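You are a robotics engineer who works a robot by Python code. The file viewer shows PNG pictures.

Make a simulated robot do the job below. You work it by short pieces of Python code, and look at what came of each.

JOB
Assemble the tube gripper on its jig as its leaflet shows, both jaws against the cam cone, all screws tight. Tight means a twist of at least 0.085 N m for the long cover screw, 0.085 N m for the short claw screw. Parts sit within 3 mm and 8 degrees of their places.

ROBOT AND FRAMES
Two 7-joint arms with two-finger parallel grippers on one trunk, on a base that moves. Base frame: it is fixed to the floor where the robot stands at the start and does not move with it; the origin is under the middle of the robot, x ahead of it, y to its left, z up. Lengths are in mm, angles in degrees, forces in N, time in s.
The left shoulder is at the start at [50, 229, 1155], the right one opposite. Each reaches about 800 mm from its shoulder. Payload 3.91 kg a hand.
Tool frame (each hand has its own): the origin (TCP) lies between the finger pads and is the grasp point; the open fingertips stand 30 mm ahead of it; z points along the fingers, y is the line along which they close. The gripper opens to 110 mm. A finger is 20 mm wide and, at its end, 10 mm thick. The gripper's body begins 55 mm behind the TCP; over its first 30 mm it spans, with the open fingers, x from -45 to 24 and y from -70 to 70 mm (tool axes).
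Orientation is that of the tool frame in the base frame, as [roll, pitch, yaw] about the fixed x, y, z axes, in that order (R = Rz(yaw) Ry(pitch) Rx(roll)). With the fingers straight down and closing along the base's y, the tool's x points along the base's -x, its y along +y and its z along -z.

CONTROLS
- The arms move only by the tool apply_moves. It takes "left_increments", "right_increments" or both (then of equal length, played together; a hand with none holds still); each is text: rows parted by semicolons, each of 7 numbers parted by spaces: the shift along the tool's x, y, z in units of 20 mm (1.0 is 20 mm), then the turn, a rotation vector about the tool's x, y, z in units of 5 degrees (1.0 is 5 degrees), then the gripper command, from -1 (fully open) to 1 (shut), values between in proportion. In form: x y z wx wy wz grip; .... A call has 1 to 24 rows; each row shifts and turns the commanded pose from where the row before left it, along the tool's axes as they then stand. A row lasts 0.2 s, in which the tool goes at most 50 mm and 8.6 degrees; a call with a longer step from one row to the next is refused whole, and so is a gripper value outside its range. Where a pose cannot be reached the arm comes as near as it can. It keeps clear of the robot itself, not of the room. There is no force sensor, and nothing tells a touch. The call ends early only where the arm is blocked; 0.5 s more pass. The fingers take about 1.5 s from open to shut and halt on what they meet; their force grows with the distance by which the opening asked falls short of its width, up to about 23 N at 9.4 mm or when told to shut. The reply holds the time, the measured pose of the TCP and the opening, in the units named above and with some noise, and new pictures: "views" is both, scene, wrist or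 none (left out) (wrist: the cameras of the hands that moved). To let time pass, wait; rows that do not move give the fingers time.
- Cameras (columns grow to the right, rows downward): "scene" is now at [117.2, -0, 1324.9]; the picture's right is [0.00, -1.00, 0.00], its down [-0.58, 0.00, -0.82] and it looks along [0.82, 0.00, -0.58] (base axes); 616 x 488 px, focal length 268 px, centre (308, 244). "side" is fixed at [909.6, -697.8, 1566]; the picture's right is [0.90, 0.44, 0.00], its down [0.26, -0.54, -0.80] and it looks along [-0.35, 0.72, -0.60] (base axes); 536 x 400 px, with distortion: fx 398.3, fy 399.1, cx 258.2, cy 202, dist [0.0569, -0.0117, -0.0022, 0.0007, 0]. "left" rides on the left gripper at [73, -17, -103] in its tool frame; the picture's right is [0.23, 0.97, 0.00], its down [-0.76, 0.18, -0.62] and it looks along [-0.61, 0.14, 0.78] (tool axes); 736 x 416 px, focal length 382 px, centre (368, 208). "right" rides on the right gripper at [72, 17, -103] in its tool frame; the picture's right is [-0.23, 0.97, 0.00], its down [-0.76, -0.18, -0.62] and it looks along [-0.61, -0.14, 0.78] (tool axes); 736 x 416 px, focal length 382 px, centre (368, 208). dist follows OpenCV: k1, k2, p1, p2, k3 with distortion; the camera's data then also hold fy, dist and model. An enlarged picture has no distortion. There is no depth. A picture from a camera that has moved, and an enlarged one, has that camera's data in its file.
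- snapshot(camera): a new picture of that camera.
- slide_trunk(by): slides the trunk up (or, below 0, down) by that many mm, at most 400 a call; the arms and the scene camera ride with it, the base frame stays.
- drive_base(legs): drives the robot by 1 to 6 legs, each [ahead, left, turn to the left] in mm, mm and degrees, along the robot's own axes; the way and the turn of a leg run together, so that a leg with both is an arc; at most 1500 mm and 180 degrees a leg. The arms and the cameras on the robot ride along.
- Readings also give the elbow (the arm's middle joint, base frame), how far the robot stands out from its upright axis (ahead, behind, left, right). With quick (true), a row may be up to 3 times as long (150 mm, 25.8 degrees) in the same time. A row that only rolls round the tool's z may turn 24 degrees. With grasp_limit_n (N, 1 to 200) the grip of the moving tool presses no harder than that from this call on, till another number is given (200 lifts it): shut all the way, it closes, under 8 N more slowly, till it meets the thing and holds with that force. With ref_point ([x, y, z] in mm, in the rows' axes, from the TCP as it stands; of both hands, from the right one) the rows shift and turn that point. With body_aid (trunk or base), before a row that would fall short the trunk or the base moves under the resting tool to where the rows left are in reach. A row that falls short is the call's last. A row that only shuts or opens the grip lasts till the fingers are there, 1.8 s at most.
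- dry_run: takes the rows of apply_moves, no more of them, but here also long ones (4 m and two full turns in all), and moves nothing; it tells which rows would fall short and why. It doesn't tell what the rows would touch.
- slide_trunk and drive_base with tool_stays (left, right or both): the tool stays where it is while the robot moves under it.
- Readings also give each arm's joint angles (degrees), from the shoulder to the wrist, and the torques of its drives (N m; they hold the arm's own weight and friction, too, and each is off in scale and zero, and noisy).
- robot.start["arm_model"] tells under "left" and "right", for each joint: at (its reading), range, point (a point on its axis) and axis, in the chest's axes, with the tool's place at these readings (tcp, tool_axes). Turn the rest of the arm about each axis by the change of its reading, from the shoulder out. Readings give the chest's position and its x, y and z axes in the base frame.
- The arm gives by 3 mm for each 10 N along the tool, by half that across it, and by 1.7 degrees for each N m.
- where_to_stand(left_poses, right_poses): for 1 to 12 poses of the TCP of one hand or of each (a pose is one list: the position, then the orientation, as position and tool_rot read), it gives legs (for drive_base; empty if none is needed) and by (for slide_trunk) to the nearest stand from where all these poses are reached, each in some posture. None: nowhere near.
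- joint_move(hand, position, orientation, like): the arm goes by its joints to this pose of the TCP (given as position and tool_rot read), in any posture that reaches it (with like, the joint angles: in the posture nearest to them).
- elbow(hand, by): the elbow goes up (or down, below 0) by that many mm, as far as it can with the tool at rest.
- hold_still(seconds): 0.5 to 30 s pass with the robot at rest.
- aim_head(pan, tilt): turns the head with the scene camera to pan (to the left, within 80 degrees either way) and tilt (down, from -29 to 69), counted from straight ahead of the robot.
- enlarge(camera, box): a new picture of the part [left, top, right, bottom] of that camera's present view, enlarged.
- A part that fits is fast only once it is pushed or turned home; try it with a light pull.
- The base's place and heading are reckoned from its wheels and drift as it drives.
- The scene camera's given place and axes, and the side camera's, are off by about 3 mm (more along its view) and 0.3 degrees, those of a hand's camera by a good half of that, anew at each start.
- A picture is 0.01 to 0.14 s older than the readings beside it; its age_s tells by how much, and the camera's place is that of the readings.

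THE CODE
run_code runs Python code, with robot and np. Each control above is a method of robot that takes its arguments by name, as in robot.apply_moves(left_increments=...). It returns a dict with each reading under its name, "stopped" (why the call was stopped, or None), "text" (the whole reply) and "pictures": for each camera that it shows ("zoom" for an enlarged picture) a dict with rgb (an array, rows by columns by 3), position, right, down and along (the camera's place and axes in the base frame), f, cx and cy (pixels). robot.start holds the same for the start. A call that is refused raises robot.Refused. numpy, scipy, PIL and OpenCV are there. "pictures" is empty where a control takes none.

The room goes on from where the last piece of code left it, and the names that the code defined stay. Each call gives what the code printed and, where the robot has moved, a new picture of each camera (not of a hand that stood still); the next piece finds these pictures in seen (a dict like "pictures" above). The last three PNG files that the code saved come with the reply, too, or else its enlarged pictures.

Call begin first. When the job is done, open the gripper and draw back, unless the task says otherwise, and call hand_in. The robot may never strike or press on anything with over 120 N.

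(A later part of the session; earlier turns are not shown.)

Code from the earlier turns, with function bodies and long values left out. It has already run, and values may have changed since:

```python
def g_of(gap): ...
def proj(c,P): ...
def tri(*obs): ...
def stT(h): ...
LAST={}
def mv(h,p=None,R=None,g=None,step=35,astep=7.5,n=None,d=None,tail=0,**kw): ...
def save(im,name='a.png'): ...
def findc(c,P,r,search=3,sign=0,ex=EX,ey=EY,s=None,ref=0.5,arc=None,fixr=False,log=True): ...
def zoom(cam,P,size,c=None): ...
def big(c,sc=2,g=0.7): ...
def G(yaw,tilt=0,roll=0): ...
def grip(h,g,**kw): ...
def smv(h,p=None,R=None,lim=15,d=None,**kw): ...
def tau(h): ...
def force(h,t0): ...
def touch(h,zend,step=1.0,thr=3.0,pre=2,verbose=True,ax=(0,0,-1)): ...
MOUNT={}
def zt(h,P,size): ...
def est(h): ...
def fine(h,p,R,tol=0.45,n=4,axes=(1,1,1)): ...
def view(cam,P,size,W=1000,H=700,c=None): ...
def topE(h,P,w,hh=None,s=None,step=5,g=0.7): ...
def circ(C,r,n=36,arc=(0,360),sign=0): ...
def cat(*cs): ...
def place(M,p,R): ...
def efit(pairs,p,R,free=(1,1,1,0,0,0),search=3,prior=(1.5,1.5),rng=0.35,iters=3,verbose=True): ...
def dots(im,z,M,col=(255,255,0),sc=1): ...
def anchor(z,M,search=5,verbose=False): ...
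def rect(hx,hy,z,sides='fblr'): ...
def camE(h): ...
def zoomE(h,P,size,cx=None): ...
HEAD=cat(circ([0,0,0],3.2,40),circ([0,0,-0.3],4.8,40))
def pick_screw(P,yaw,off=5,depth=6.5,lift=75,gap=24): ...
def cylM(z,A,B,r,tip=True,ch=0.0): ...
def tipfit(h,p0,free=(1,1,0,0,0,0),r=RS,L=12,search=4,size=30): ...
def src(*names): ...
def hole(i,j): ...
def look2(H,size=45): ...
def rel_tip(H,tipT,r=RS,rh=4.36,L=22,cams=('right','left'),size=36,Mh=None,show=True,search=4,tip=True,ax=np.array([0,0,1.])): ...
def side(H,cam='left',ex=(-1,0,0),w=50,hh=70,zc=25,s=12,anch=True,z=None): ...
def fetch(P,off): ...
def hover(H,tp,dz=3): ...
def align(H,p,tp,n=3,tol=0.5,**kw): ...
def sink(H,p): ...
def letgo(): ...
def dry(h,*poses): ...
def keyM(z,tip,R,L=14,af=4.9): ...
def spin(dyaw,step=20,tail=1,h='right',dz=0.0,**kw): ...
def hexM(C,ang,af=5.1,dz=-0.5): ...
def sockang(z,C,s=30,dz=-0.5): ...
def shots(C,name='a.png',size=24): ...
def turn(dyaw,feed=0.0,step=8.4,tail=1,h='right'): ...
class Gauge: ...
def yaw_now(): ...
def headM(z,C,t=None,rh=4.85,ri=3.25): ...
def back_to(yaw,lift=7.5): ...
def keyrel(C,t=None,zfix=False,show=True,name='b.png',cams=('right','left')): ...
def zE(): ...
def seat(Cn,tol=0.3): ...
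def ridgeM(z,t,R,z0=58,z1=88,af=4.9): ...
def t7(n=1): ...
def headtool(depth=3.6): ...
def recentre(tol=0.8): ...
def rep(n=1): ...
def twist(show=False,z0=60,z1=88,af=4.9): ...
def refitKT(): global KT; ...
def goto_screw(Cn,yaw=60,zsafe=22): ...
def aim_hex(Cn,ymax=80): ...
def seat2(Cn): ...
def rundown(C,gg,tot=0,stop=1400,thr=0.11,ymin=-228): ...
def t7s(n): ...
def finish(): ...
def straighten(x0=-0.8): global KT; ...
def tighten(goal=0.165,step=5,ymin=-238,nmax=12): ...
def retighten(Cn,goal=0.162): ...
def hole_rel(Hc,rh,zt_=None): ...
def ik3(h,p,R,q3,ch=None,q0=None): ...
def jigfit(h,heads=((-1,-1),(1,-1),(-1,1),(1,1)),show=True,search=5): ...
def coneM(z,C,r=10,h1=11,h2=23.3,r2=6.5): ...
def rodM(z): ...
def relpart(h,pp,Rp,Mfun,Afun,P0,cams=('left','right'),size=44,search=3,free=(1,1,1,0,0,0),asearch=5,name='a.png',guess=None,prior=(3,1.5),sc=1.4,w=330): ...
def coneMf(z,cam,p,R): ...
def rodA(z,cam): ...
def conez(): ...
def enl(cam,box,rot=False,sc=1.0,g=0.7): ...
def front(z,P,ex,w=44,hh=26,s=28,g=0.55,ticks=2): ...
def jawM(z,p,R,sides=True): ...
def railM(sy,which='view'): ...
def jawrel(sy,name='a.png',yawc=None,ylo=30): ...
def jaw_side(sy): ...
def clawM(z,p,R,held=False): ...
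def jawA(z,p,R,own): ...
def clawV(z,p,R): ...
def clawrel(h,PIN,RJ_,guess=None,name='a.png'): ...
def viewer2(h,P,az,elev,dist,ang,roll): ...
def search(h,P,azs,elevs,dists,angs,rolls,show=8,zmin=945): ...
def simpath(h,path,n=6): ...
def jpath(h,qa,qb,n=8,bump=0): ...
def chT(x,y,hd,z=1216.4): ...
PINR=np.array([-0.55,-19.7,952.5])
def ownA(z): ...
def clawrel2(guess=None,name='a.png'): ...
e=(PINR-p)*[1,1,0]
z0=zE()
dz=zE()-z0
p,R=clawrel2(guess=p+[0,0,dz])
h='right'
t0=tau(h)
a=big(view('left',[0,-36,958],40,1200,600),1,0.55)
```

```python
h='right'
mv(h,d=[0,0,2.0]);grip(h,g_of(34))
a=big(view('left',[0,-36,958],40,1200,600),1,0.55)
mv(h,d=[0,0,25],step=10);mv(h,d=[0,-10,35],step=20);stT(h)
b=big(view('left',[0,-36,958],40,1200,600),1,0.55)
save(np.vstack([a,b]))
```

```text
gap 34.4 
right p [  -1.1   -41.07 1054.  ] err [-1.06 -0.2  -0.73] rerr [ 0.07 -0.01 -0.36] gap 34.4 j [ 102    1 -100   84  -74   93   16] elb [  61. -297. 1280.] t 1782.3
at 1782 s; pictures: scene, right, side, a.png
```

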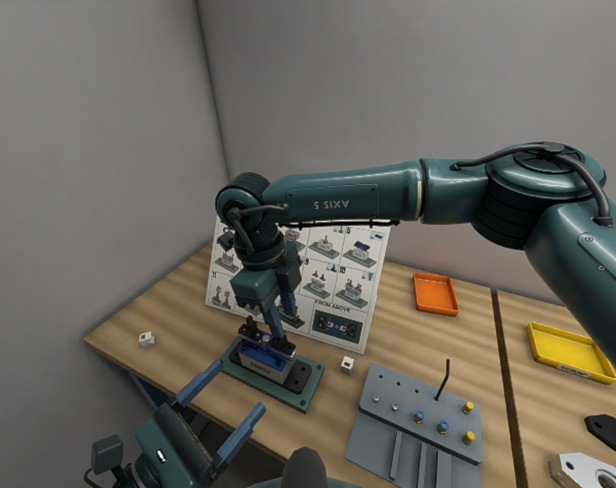

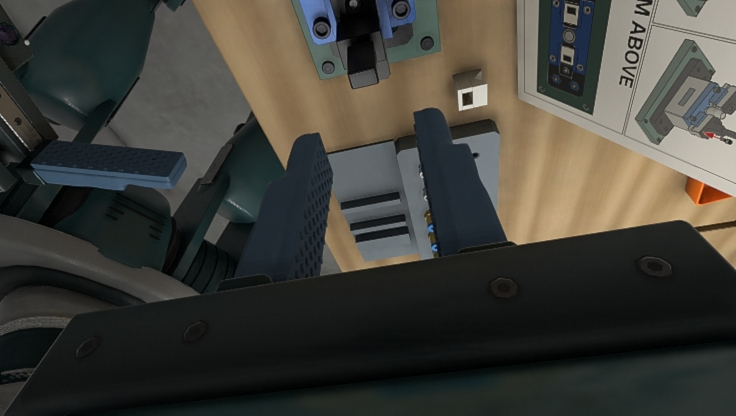

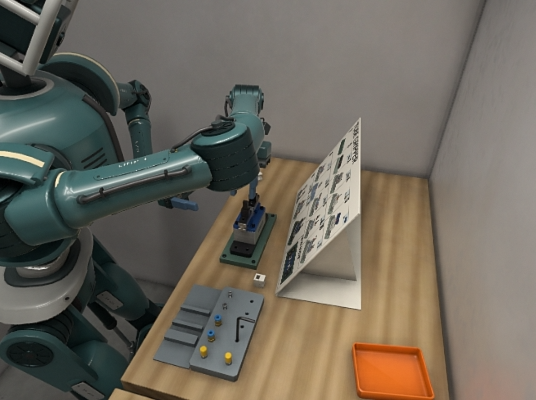

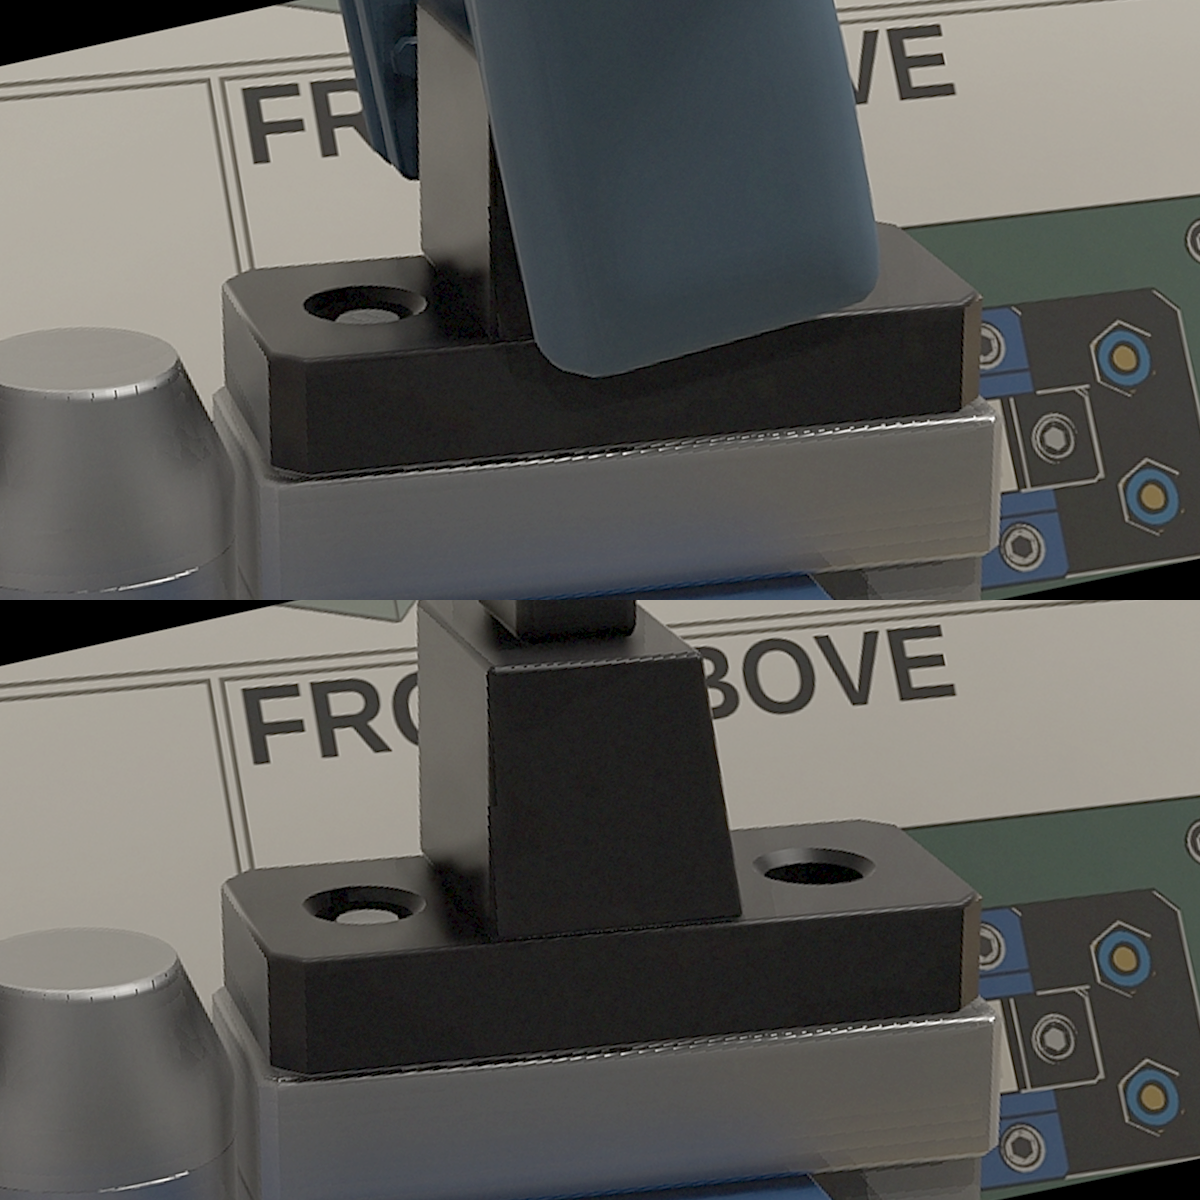

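```python
h='right'
def above(h,P,yaw,tilt,zc):
    R=G(yaw,tilt);return np.array([P[0],P[1],zc])-R@MOUNT[h][0],R
HR=np.array([-0.7,-50.7,959.5]);HL=np.array([0.25,48.4,959.5])
grip(h,g_of(60))
p,R=above(h,HR,-90,-25,1185);print(p)
smv(h,p,R,step=20)
im1,z1=topE(h,HR,30,s=22,step=2,g=0.5)
p,R=above(h,HL,-90,-25,1185)
smv(h,p,R,step=20)
im2,z2=topE(h,HL,30,s=22,step=2,g=0.5)
save(np.hstack([im1,im2]))
p,R=above(h,[0,0,0],-90,-25,1185)
smv(h,p,R,step=20)
im3,z3=topE(h,[0,0,952.5],130,60,s=11,step=5,g=0.6);save(im3,'b.png')
```

```text
gap 60.3 
[ -17.8   -72.81 1060.38]
right p [ -16.74  -73.38 1059.5 ] err [ 1.06 -0.58 -0.88] rerr [ 0.3   0.27 -0.02] gap 60.3 j [ 98  27 -95 119 -97  63  30] elb [  99. -429. 1258.] t 1785.1 
right p [ -17.22   26.53 1057.7 ] err [-0.37  0.23 -2.68] rerr [ 0.    0.27 -0.03] gap 60.3 j [ 97  10 -95  98 -95  62  26] elb [  84. -337. 1248.] t 1786.7 
    {'leaf': (147, 'fing'), 'wallL': (363, 'cam'), 'wallB': (328, 'upper'), 'other': (46, 'fing/fing')}
right p [ -16.74  -20.18 1059.8 ] err [ 0.36  1.93 -0.58] rerr [0.2  0.27 0.08] gap 60.3 j [ 97  18 -95 109 -96  62  29] elb [  94. -376. 1256.] t 1787.7
at 1788 s; pictures: scene, right, side, a.png, b.png
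```

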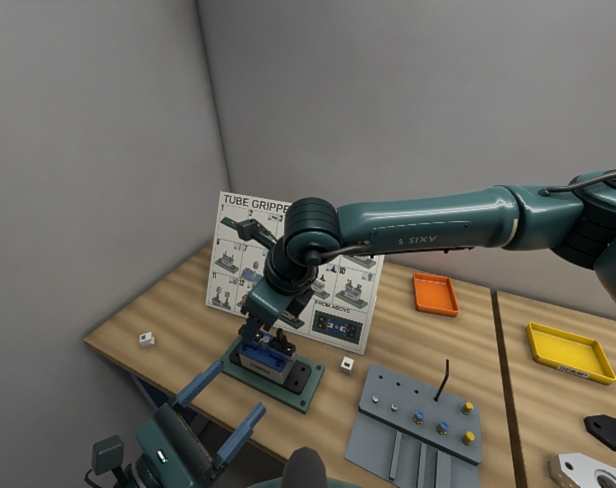

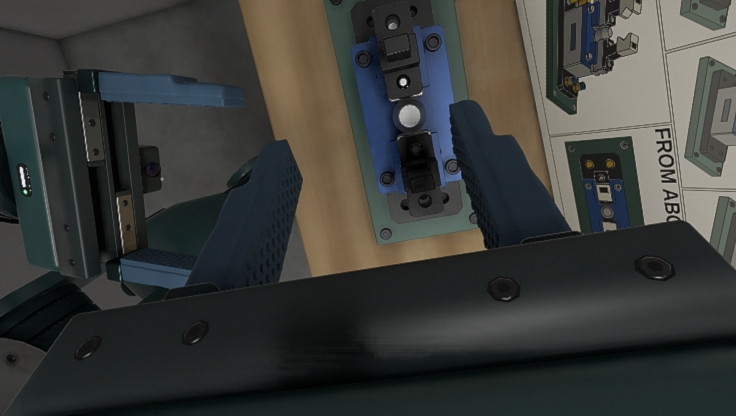

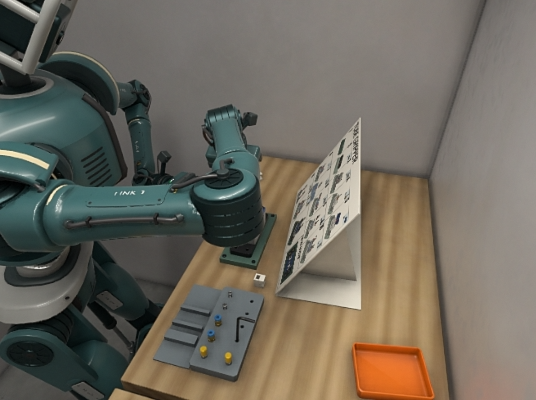

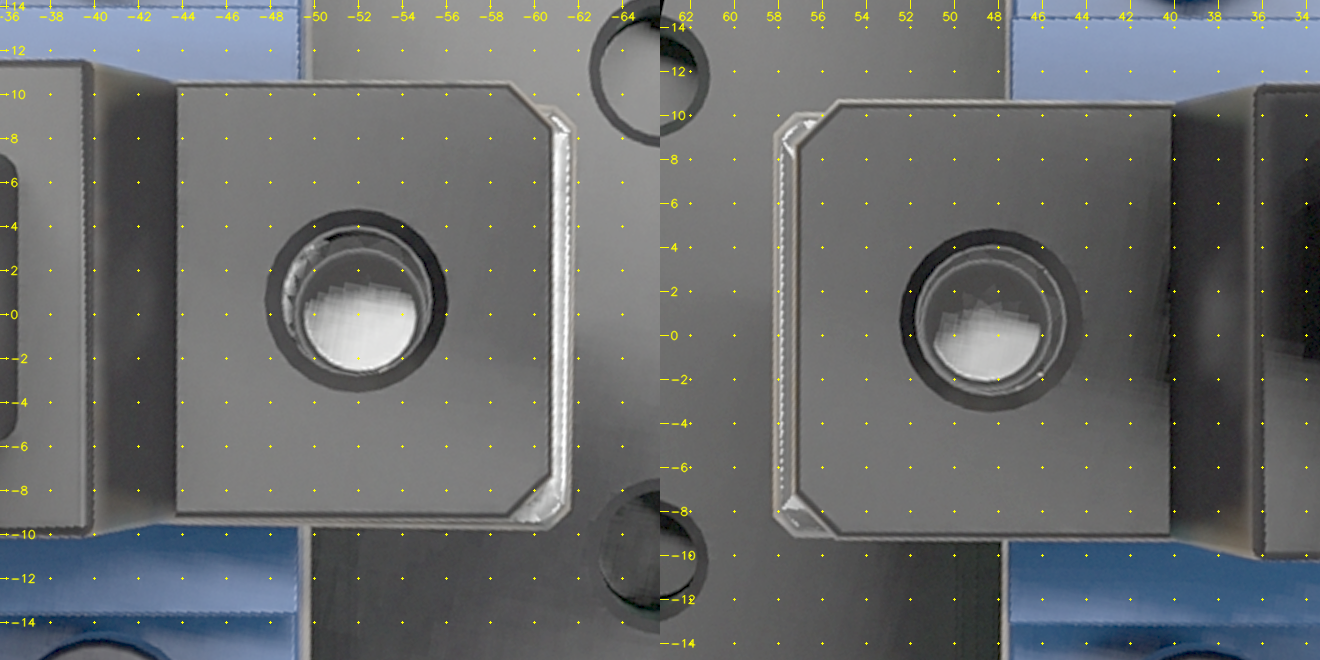

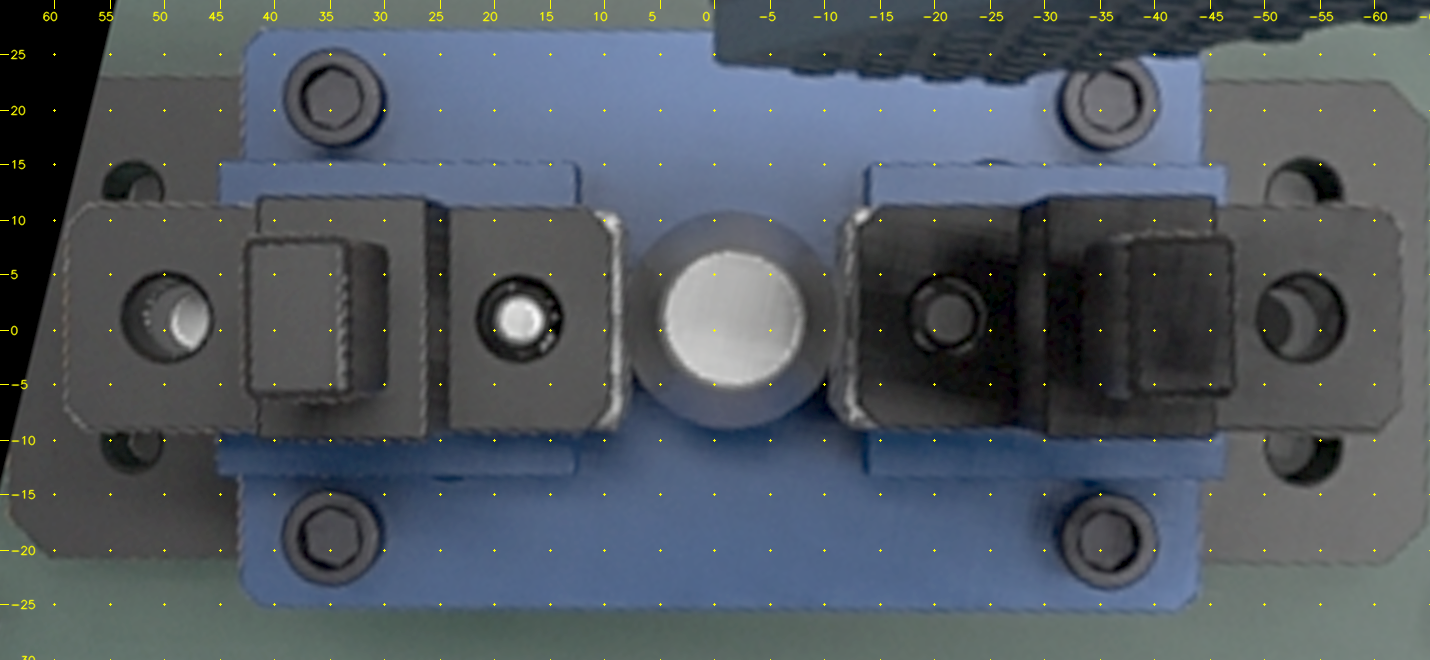

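```python
h='right'
smv(h,[0,-130,1060],G(-70,-10),step=25)
smv(h,[15,-225,1020],G(0),step=25)
grip(h,g_of(24))
smv(h,[26,-214,960],G(0),step=20)
fine(h,[26,-214,950],G(0),tol=0.7,n=2)
za=zoomE(h,[21,-214,882],45);zl=zoom('left',[21,-230,882],60)
save(np.vstack([big(za,1.4,0.7),big(zl,1.4,0.7)]))
print(HEAD[0].shape,HEAD[0].min(0),HEAD[0].max(0))
```

```text
right p [  -0.76 -127.91 1057.3 ] err [-0.76  2.09 -2.7 ] rerr [-0.1   0.28  0.1 ] gap 60.3 j [100  30 -96 116 -82  75   1] elb [  99. -446. 1270.] t 1789.2 
right p [  16.49 -225.92 1019.5 ] err [ 1.49 -0.92 -0.5 ] rerr [-0.3   0.2   0.15] gap 60.3 j [  99   42 -102  127  -88   82  -72] elb [  93. -515. 1251.] t 1791.7 
gap 24.4 
right p [  25.09 -211.95  960.2 ] err [-0.91  2.05  0.2 ] rerr [-0.2   0.3  -0.35] gap 24.4 j [  92   39 -106  122  -96   77  -72] elb [  98. -496. 1220.] t 1794.2 
fine right err [ 0.67  0.1  -0.59] [-0.26  0.2   0.23]
(80, 3) [-4.8 -4.8 -0.3] [4.8 4.8 0. ]
at 1795 s; pictures: scene, right, side, a.png
```

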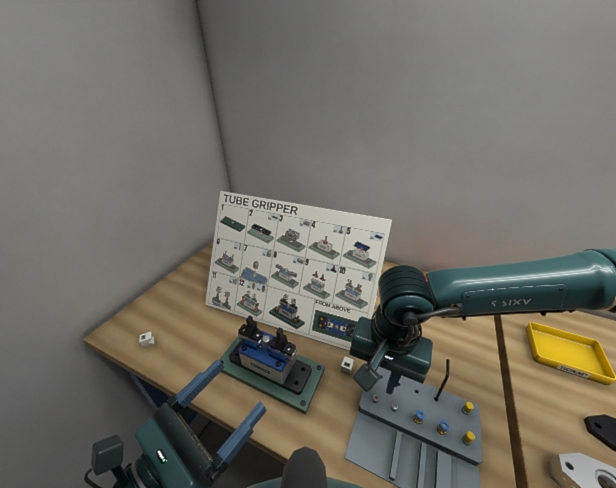

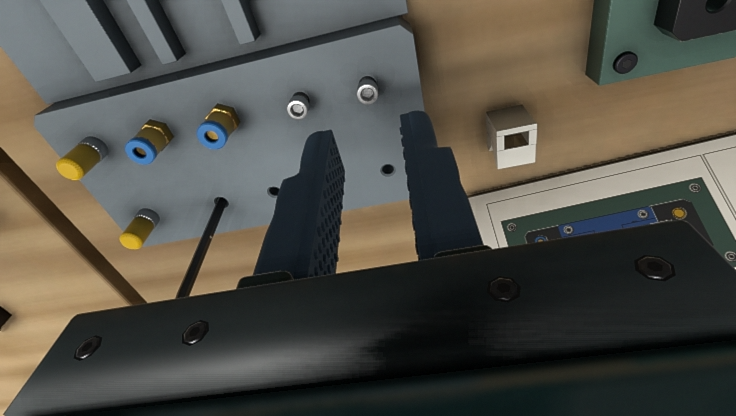

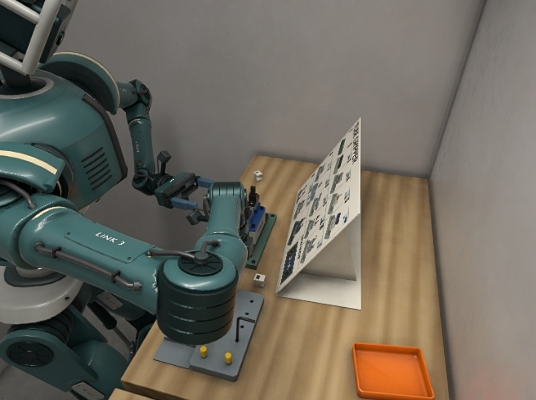

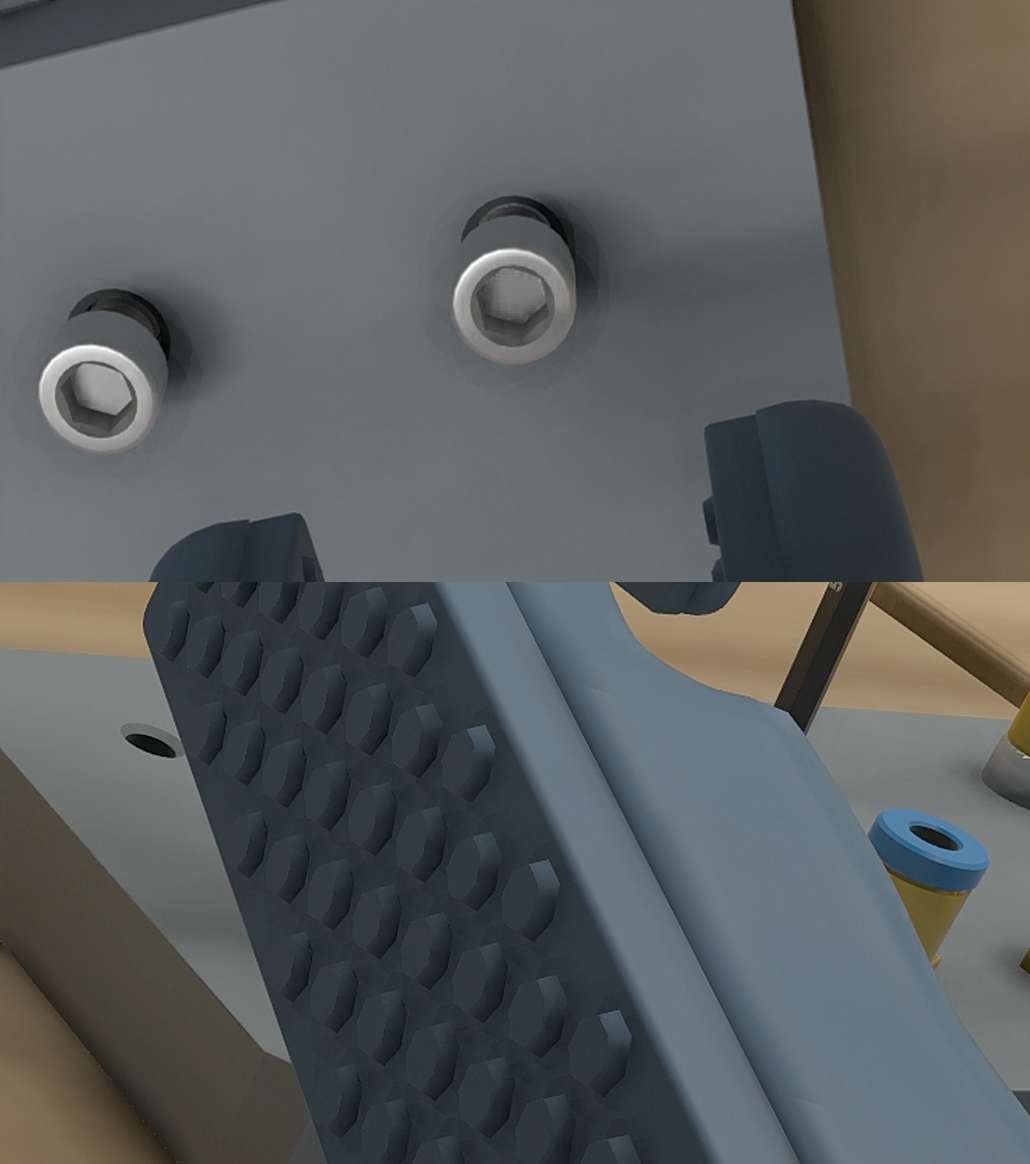

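```python
grip('left',g_of(30))
h='right'
za=zoomE(h,[21,-222,878],60);zl=zoomE('left',[21,-230,878],50)
ia=big(za,1.5,0.7);il=big(zl,1.5,0.7)
save(np.vstack([ia,il]))
for zz in (880,883,886):
    print(zz,findc(za,[21+(883-zz)*0.4,-214,zz],4.85,search=5,sign=1))
```

```text
gap 30.4 
880 (array([  23.05, -214.66,  880.  ]), np.float64(4.747047941583791), 0.7777777777777778)
883 (array([  21.86, -214.36,  883.  ]), np.float64(4.660105576736039), 0.7555555555555555)
886 (array([  20.68, -214.1 ,  886.  ]), np.float64(4.5717028522061165), 0.7444444444444445)
at 1797 s; pictures: scene, left, side, a.png
```

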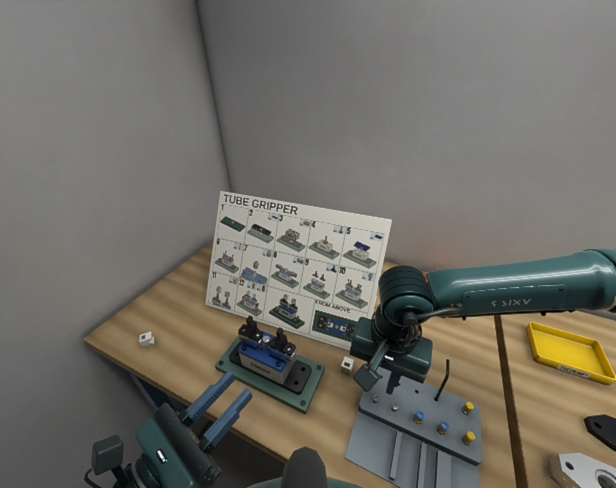

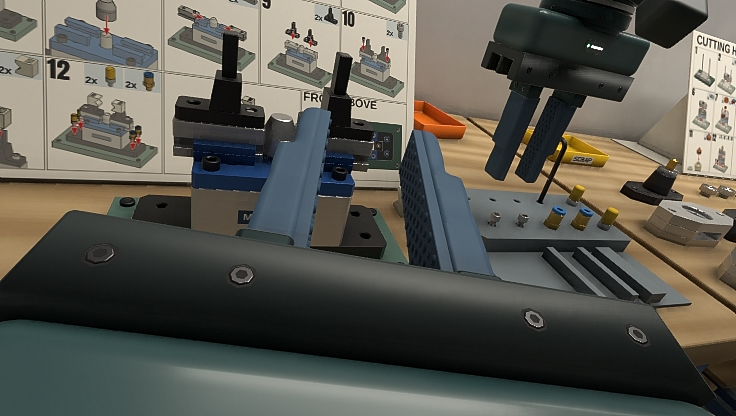

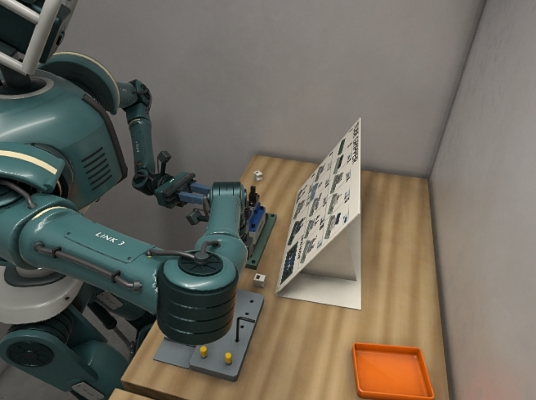

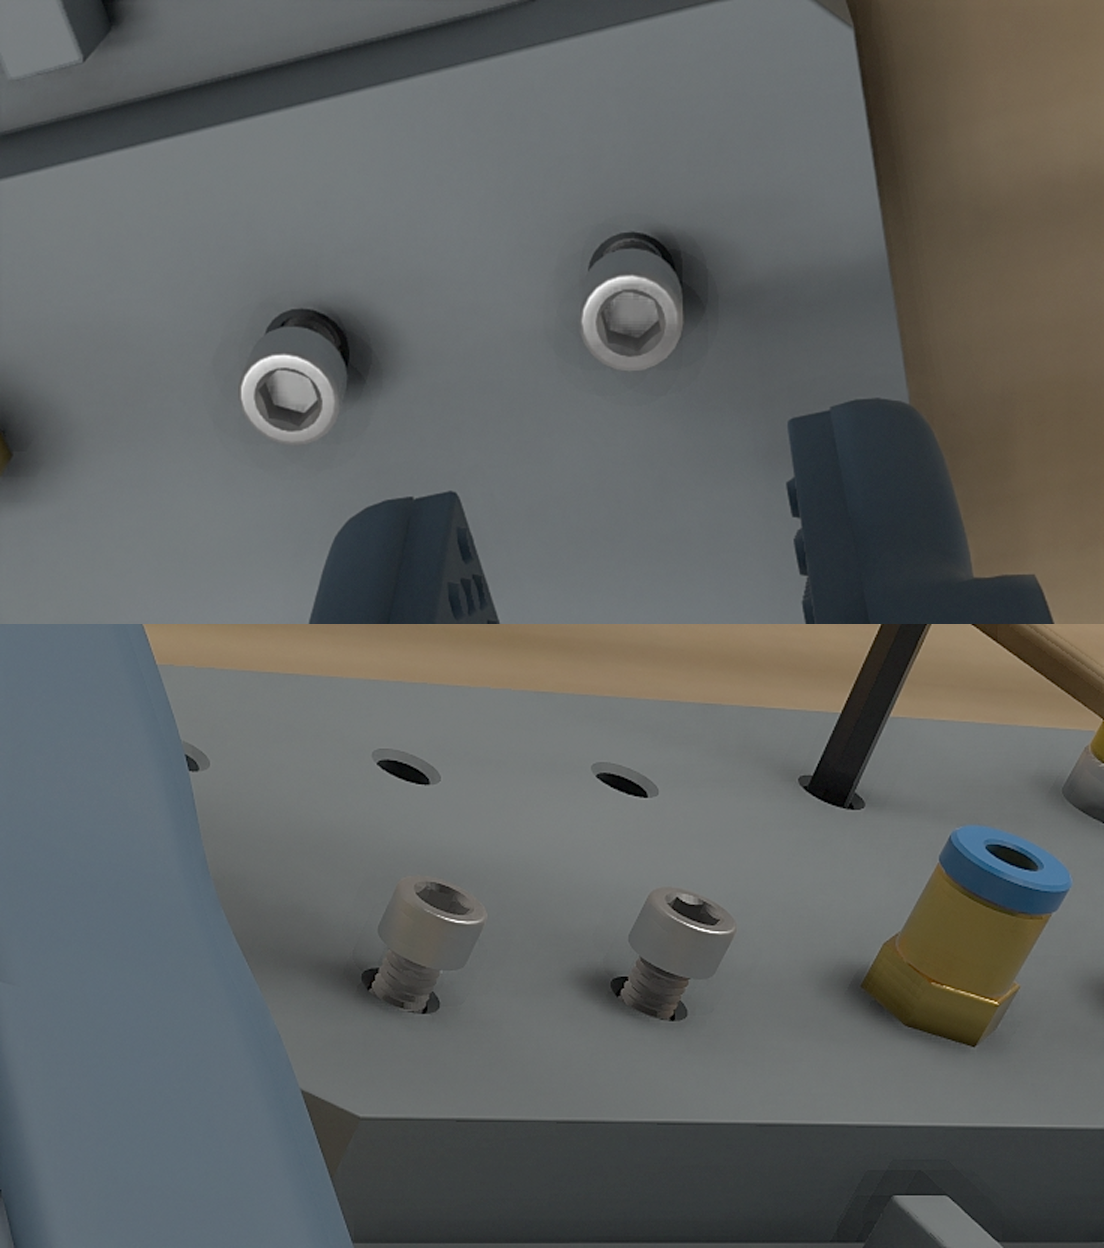

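```python
s=1.5
for a,b in [((632,322),(441,274)),((634,274),(400,367)),((292,398),(691,286)),((307,350),(649,375))]:
    print(tri((za,np.array(a)/s),(zl,np.array(b)/s)))
```

```text
(array([  22.25, -214.43,  881.46]), [0.05, 0.05])
(array([  22.03, -214.34,  869.64]), [0.16, 0.16])
(array([  22.51, -248.45,  881.26]), [0.04, 0.04])
(array([  22.5 , -248.76,  869.4 ]), [0.11, 0.11])
at 1797 s; pictures: none, as the robot has not moved
```

```python
h='right';R=G(0);off=5
P=np.array([22.2,-214.4,881.5]);pg=P-R@[-off,0,0]+[0,0,30-6]
mv(h,d=pg+[0,0,10]-est(h)[0],step=10,tail=1);fine(h,pg+[0,0,10],R,tol=0.6,n=2)
z=zoomE(h,P,30);P2,_=efit([(z,HEAD)],P,np.eye(3),free=(1,1,0,0,0,0),search=3)
mv(h,d=pg+[0,0,1]+P2-P-est(h)[0],step=5,tail=1)
hit=touch(h,11,step=0.8,thr=3);zt0=zE();print('TCP at touch',zt0,'-> holder top',zt0-30)
mv(h,d=[0,0,9],step=5,tail=1)
```

```text
fine right err [-0.66 -0.95 -0.32] [ 0.39  0.06 -0.34]
efit [  21.87 -215.12  881.5 ] [0. 0. 0.] q 0.61
touch True cmd [  17.61 -215.12  900.54] fk [  18.06 -214.36  900.05] F [-0.4 -1.5  0.2  0.7 -0.7  0.1 -2.2  0.4  3.7]
TCP at touch 900.3649402073938 -> holder top 870.3649402073938
at 1804 s; pictures: scene, right, side, 5391_zoom.png
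```

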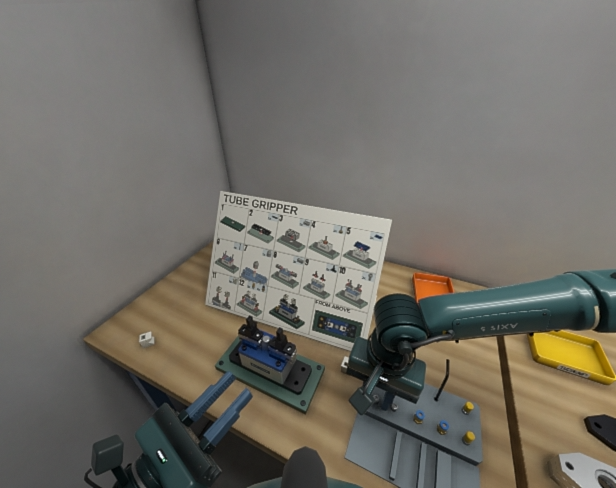

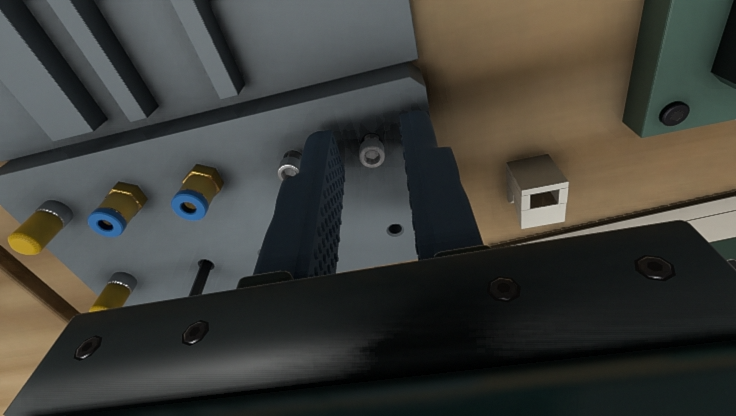

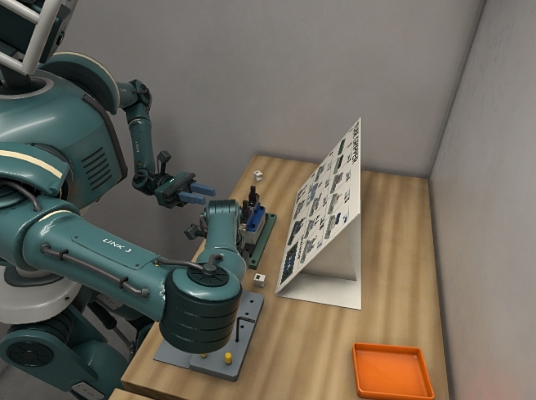

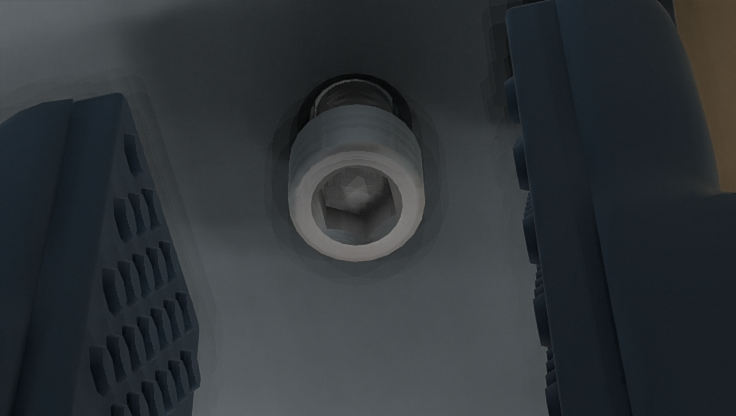

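```python
h='right';R=G(0);off=5
P=np.array([22.0,-214.8,882.2])
z=zoomE(h,P,30);P2,_=efit([(z,HEAD)],P,np.eye(3),free=(1,1,0,0,0,0),search=3)
pg=P2-R@[-off,0,0]+[0,0,30-6.3]
mv(h,d=pg-est(h)[0],step=4,tail=1);print('at',est(h)[0]-pg)
grip(h,1);pe,Re=est(h);hp=(P2-pe)@Re;print(hp)
mv(h,d=[0,0,12],step=4);smv(h,d=[0,0,48],step=16)
zr=zt(h,hp+[0,0,8],30)
zl=zoomE('left',est(h)[0]+[5,0,-32],40)
save(np.vstack([big(zr,1.4,0.6),big(zl,1.4,0.6)]))
```

```text
efit [  21.77 -214.67  882.2 ] [0. 0. 0.] q 0.60
at [-0.18 -0.15  0.28]
gap 8.5 
[-5.61 -0.07 23.96]
right p [  17.67 -213.55  967.2 ] err [ 0.74  1.63 -0.12] rerr [-0.05  0.34 -0.14] gap 8.5 j [  93   40 -105  124  -95   77  -70] elb [  98. -499. 1226.] t 1808.0
at 1808 s; pictures: scene, right, side, a.png
```

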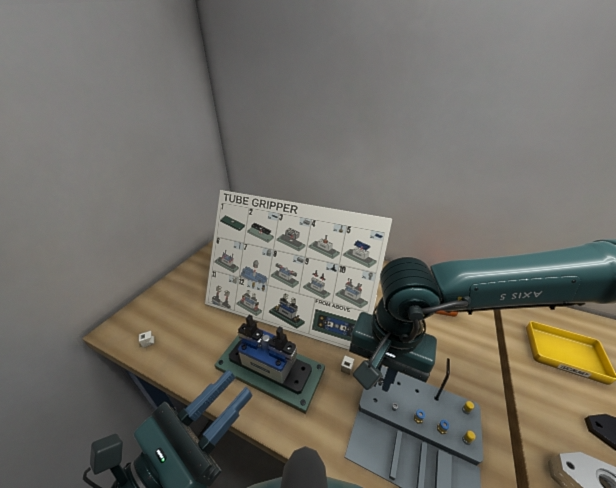

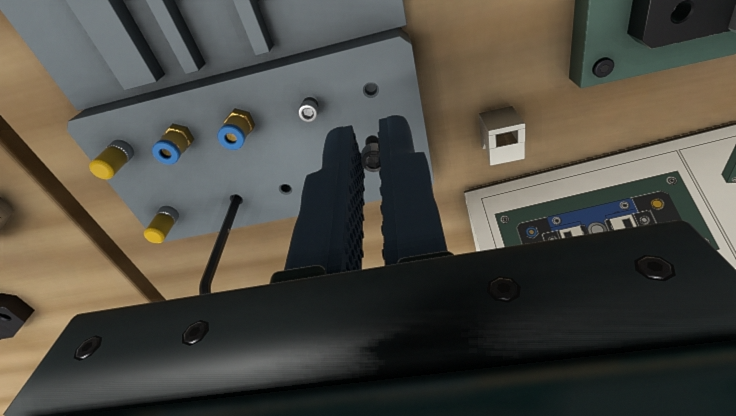

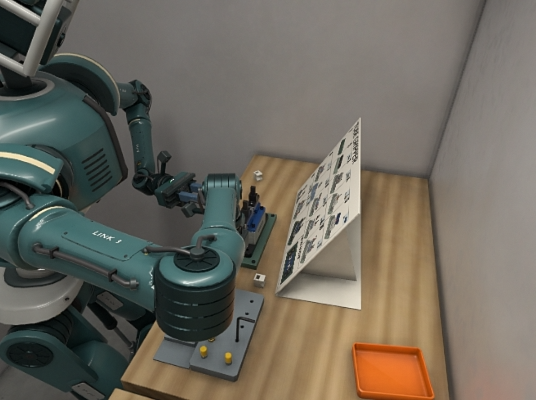

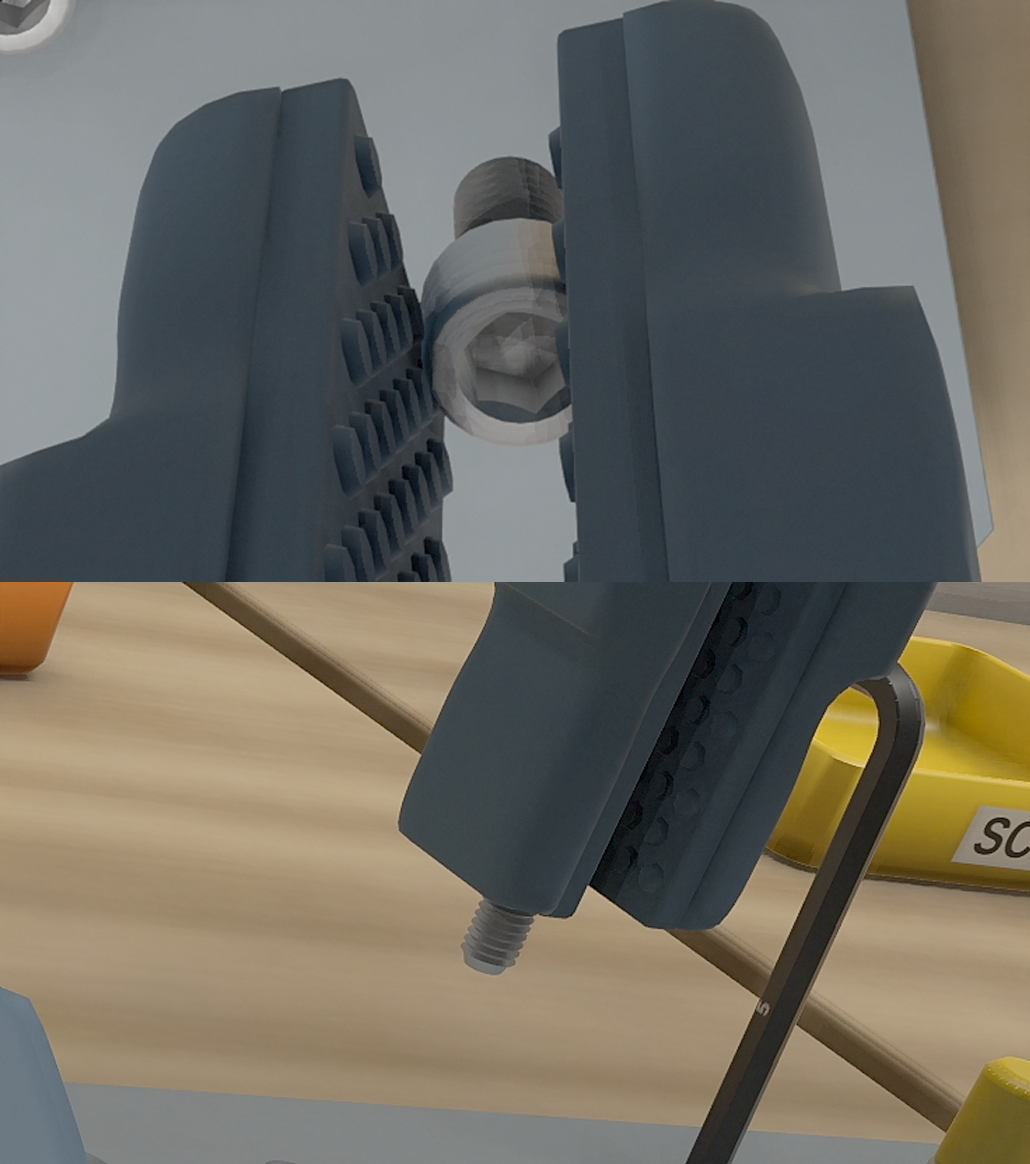

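```python
grip('left',g_of(90))
pv,Rv=viewer2('left',[0,44,962],-12,19,250,27,180)
simpath('left',[(pv,Rv)]);smv('left',pv,Rv,step=20)
h='right';R=G(-90);tp=np.array([hp[0],0,hp[2]+17.5]);HL=np.array([0.4,48.4,959.5])
pg=HL-R@tp
path=[([15,-214,1065],G(0)),([5,-150,1065],G(-90)),([pg[0],pg[1],1065],R),(pg+[0,0,20],R)]
simpath(h,path);r=dry(h,*path)
if r['text'].startswith('every row'):
    for p,R_ in path[:3]: smv(h,p,R_,step=25)
    fine(h,[pg[0],pg[1],1060],R,tol=0.8,n=1)
    mv(h,d=[0,0,pg[2]+12-1060],step=10,tail=1);print(est(h)[0]+R@tp-HL)
    save(np.vstack([big(zoomE(c,HL+[0,0,6],44),1.4,0.55) for c in ('right','left')]))
```

```text
gap 89.5 
[-124.   53.  986.] [  37.   76. -100.  130. -100.  -54.  -38.] 0.0 {'leaf': (218, 'fing'), 'wallL': (115, 'upper'), 'wallB': (548, 'fing'), 'other': (145, 'fing/cam')} 910 elb [-477.  267. 1136.]
left p [-125.52   52.01  986.1 ] err [-1.1  -0.96  0.32] rerr [-0.09 -0.29 -0.05] gap 89.5 j [  36   76  -99  130 -101  -54  -38] elb [-477.  264. 1136.] t 1811.0 
[  15 -214 1065] [104.  40. -96. 125. -80.  86. -72.] 0.0 {'leaf': (131, 'fing'), 'wallL': (594, 'body'), 'wallB': (315, 'upper'), 'other': (190, 'body/fing')} 950 elb [  91. -504. 1272.]
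[   5 -150 1065] [ 108.   27. -101.  115.  -77.   81.   21.] 0.0 {'leaf': (164, 'fing'), 'wallL': (485, 'cam'), 'wallB': (318, 'upper'), 'other': (169, 'fing/fing')} 1032 elb [  92. -435. 1298.]
[   0.   54. 1065.] [102. -10. -99.  65. -75.  85.   9.] 0.0 {'leaf': (157, 'fing'), 'wallL': (281, 'cam'), 'wallB': (322, 'upper'), 'other': (86, 'fing/fing')} 1032 elb [  28. -245. 1275.]
[   0.   54. 1021.] [  98.  -11. -102.   66.  -77.   81.   10.] 0.0 {'leaf': (136, 'fing'), 'wallL': (281, 'cam'), 'wallB': (381, 'upper'), 'other': (72, 'fing/fing')} 988 elb [  31. -242. 1253.]
every row is in reach
right p [  15.93 -215.01 1064.9 ] err [ 0.93 -1.01 -0.1 ] rerr [-0.2   0.2  -0.35] gap 8.5 j [103  41 -96 125 -80  86 -71] elb [  93. -505. 1270.] t 1812.2 
right p [   4.81 -149.79 1063.8 ] err [-0.19  0.21 -1.2 ] rerr [-0.2  -0.1  -0.25] gap 8.5 j [ 107   27 -100  115  -78   82   21] elb [  91. -433. 1298.] t 1815.0 
right p [   0.44   54.79 1063.7 ] err [ 0.04  0.79 -1.3 ] rerr [-0.1   0.   -0.15] gap 8.5 j [101 -11 -98  65 -76  86   9] elb [  27. -243. 1270.] t 1817.2 
fine right err [-0.21 -0.62  0.5 ] [ 0.33  0.29 -0.17]
[ 1.39 -0.58 10.96]
at 1819 s; pictures: scene, right, left, side, a.png
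```

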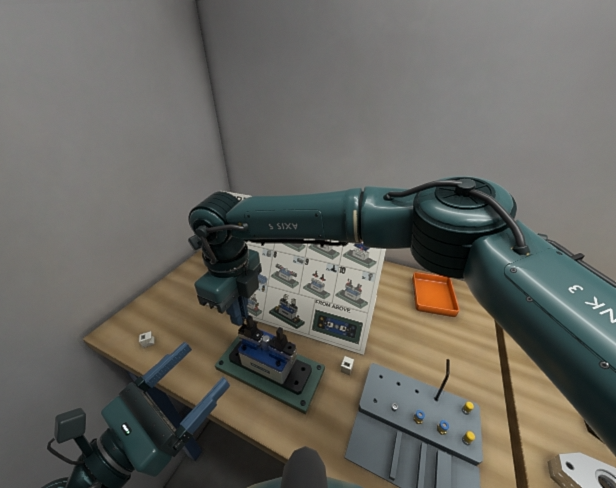

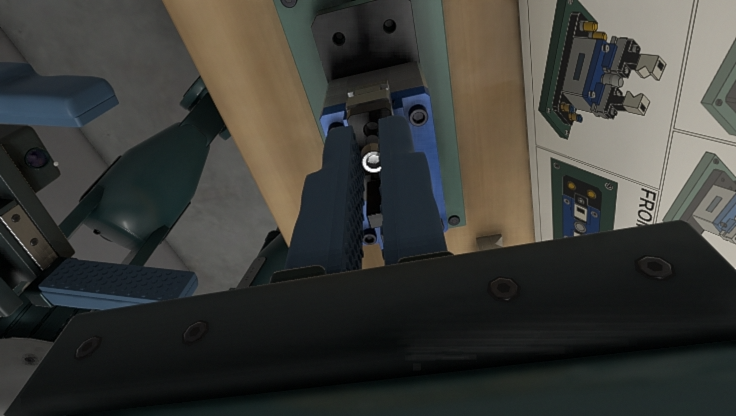

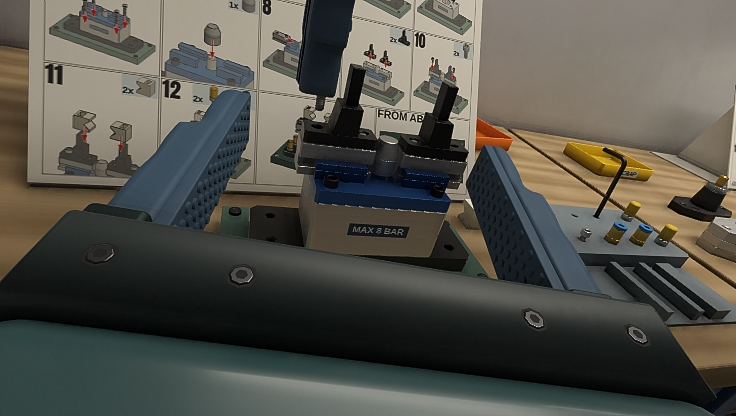

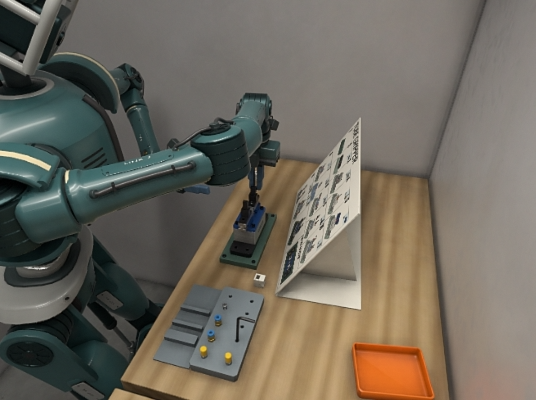

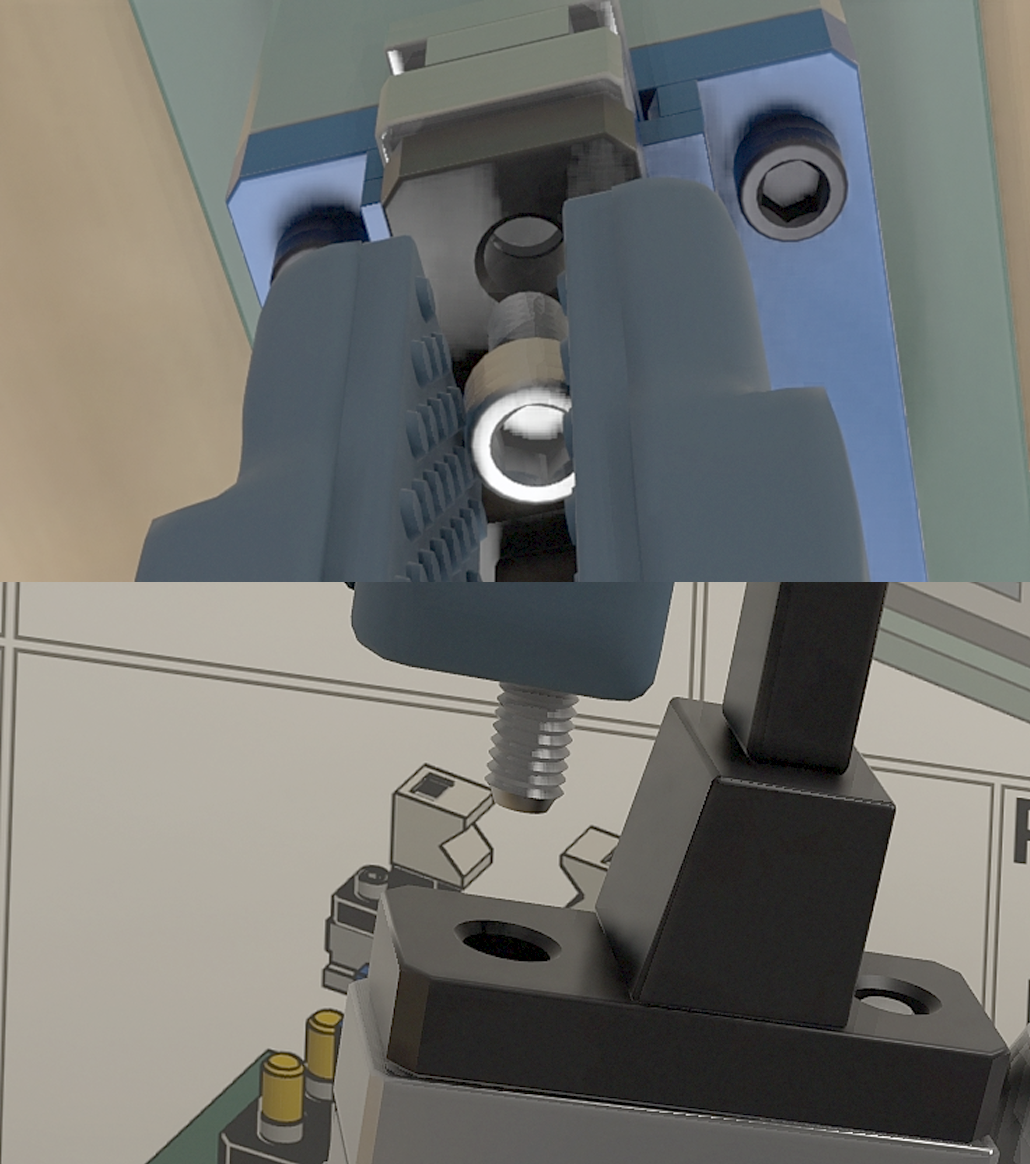

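```python
def keep(M,k): return M[0][k],M[1][k]
def shortM(z,cam,t,R):
    if cam=='right':
        y=R[:,1];A=circ(t+[0,0,17.5],4.8,48);B=circ(t+[0,0,17.9],3.25,36);C=cylM(z,t+[0,0,5],t+[0,0,1.4],2.85,tip=True)
        M=cat(A,B,C);return keep(M,(M[0]-t)@y<2.2)
    v=z['position']-t;az=np.degrees(np.arctan2(v[1],v[0]))
    return cat(cylM(z,t+[0,0,8],t+[0,0,2],2.8,tip=False),circ(t,2.05,20,arc=(az-60,az+60)))
def screwrel(H,t,name='a.png',zfree=True):
    pe,Re=est('right');prs=[];As=[];txt=''
    for cam in ('right','left'):
        z=zoomE(cam,H+[0,0,6],36);A=circ(H,4.1,48)
        if cam=='right': A=keep(A,((A[0]-H)@Re[:,1]<1.8)&((A[0]-H)@Re[:,0]>(-4.5 if t[2]-H[2]>9 else -1.5)))
        z=anchor(z,A,search=3.5);txt+=' %s %s q %.2f'%(cam,np.round(z['shift'],1),z['q']);M=shortM(z,cam,t,Re);prs.append((z,(M[0]-t,M[1])));As.append(A)
    p,_=efit(prs,t,np.eye(3),search=2.5,prior=(2,1),verbose=False);print('tip-H',np.round(p-H,2),'q %.2f'%LAST['q'],txt)
    ims=[]
    for (z,M),A in zip(prs,As):
        im=big(z,1.6,0.55);dots(im,z,place(M,p,np.eye(3)),sc=1.6);dots(im,z,A,(255,0,0),sc=1.6);u=int(np.clip(proj(z,H)[0]*1.6,300,870));ims.append(im[:,u-300:u+300])
    save(np.hstack(ims),name);return p
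pe,Re=est('right');p=screwrel(HL,pe+Re@tp)
```

```text
tip-H [ 0.8   0.56 10.47] q 0.38  right [-0.2  2.8  3.8] q 0.61 left [-0.4  0.4 -0.5] q 0.90
at 1819 s; pictures: a.png
```

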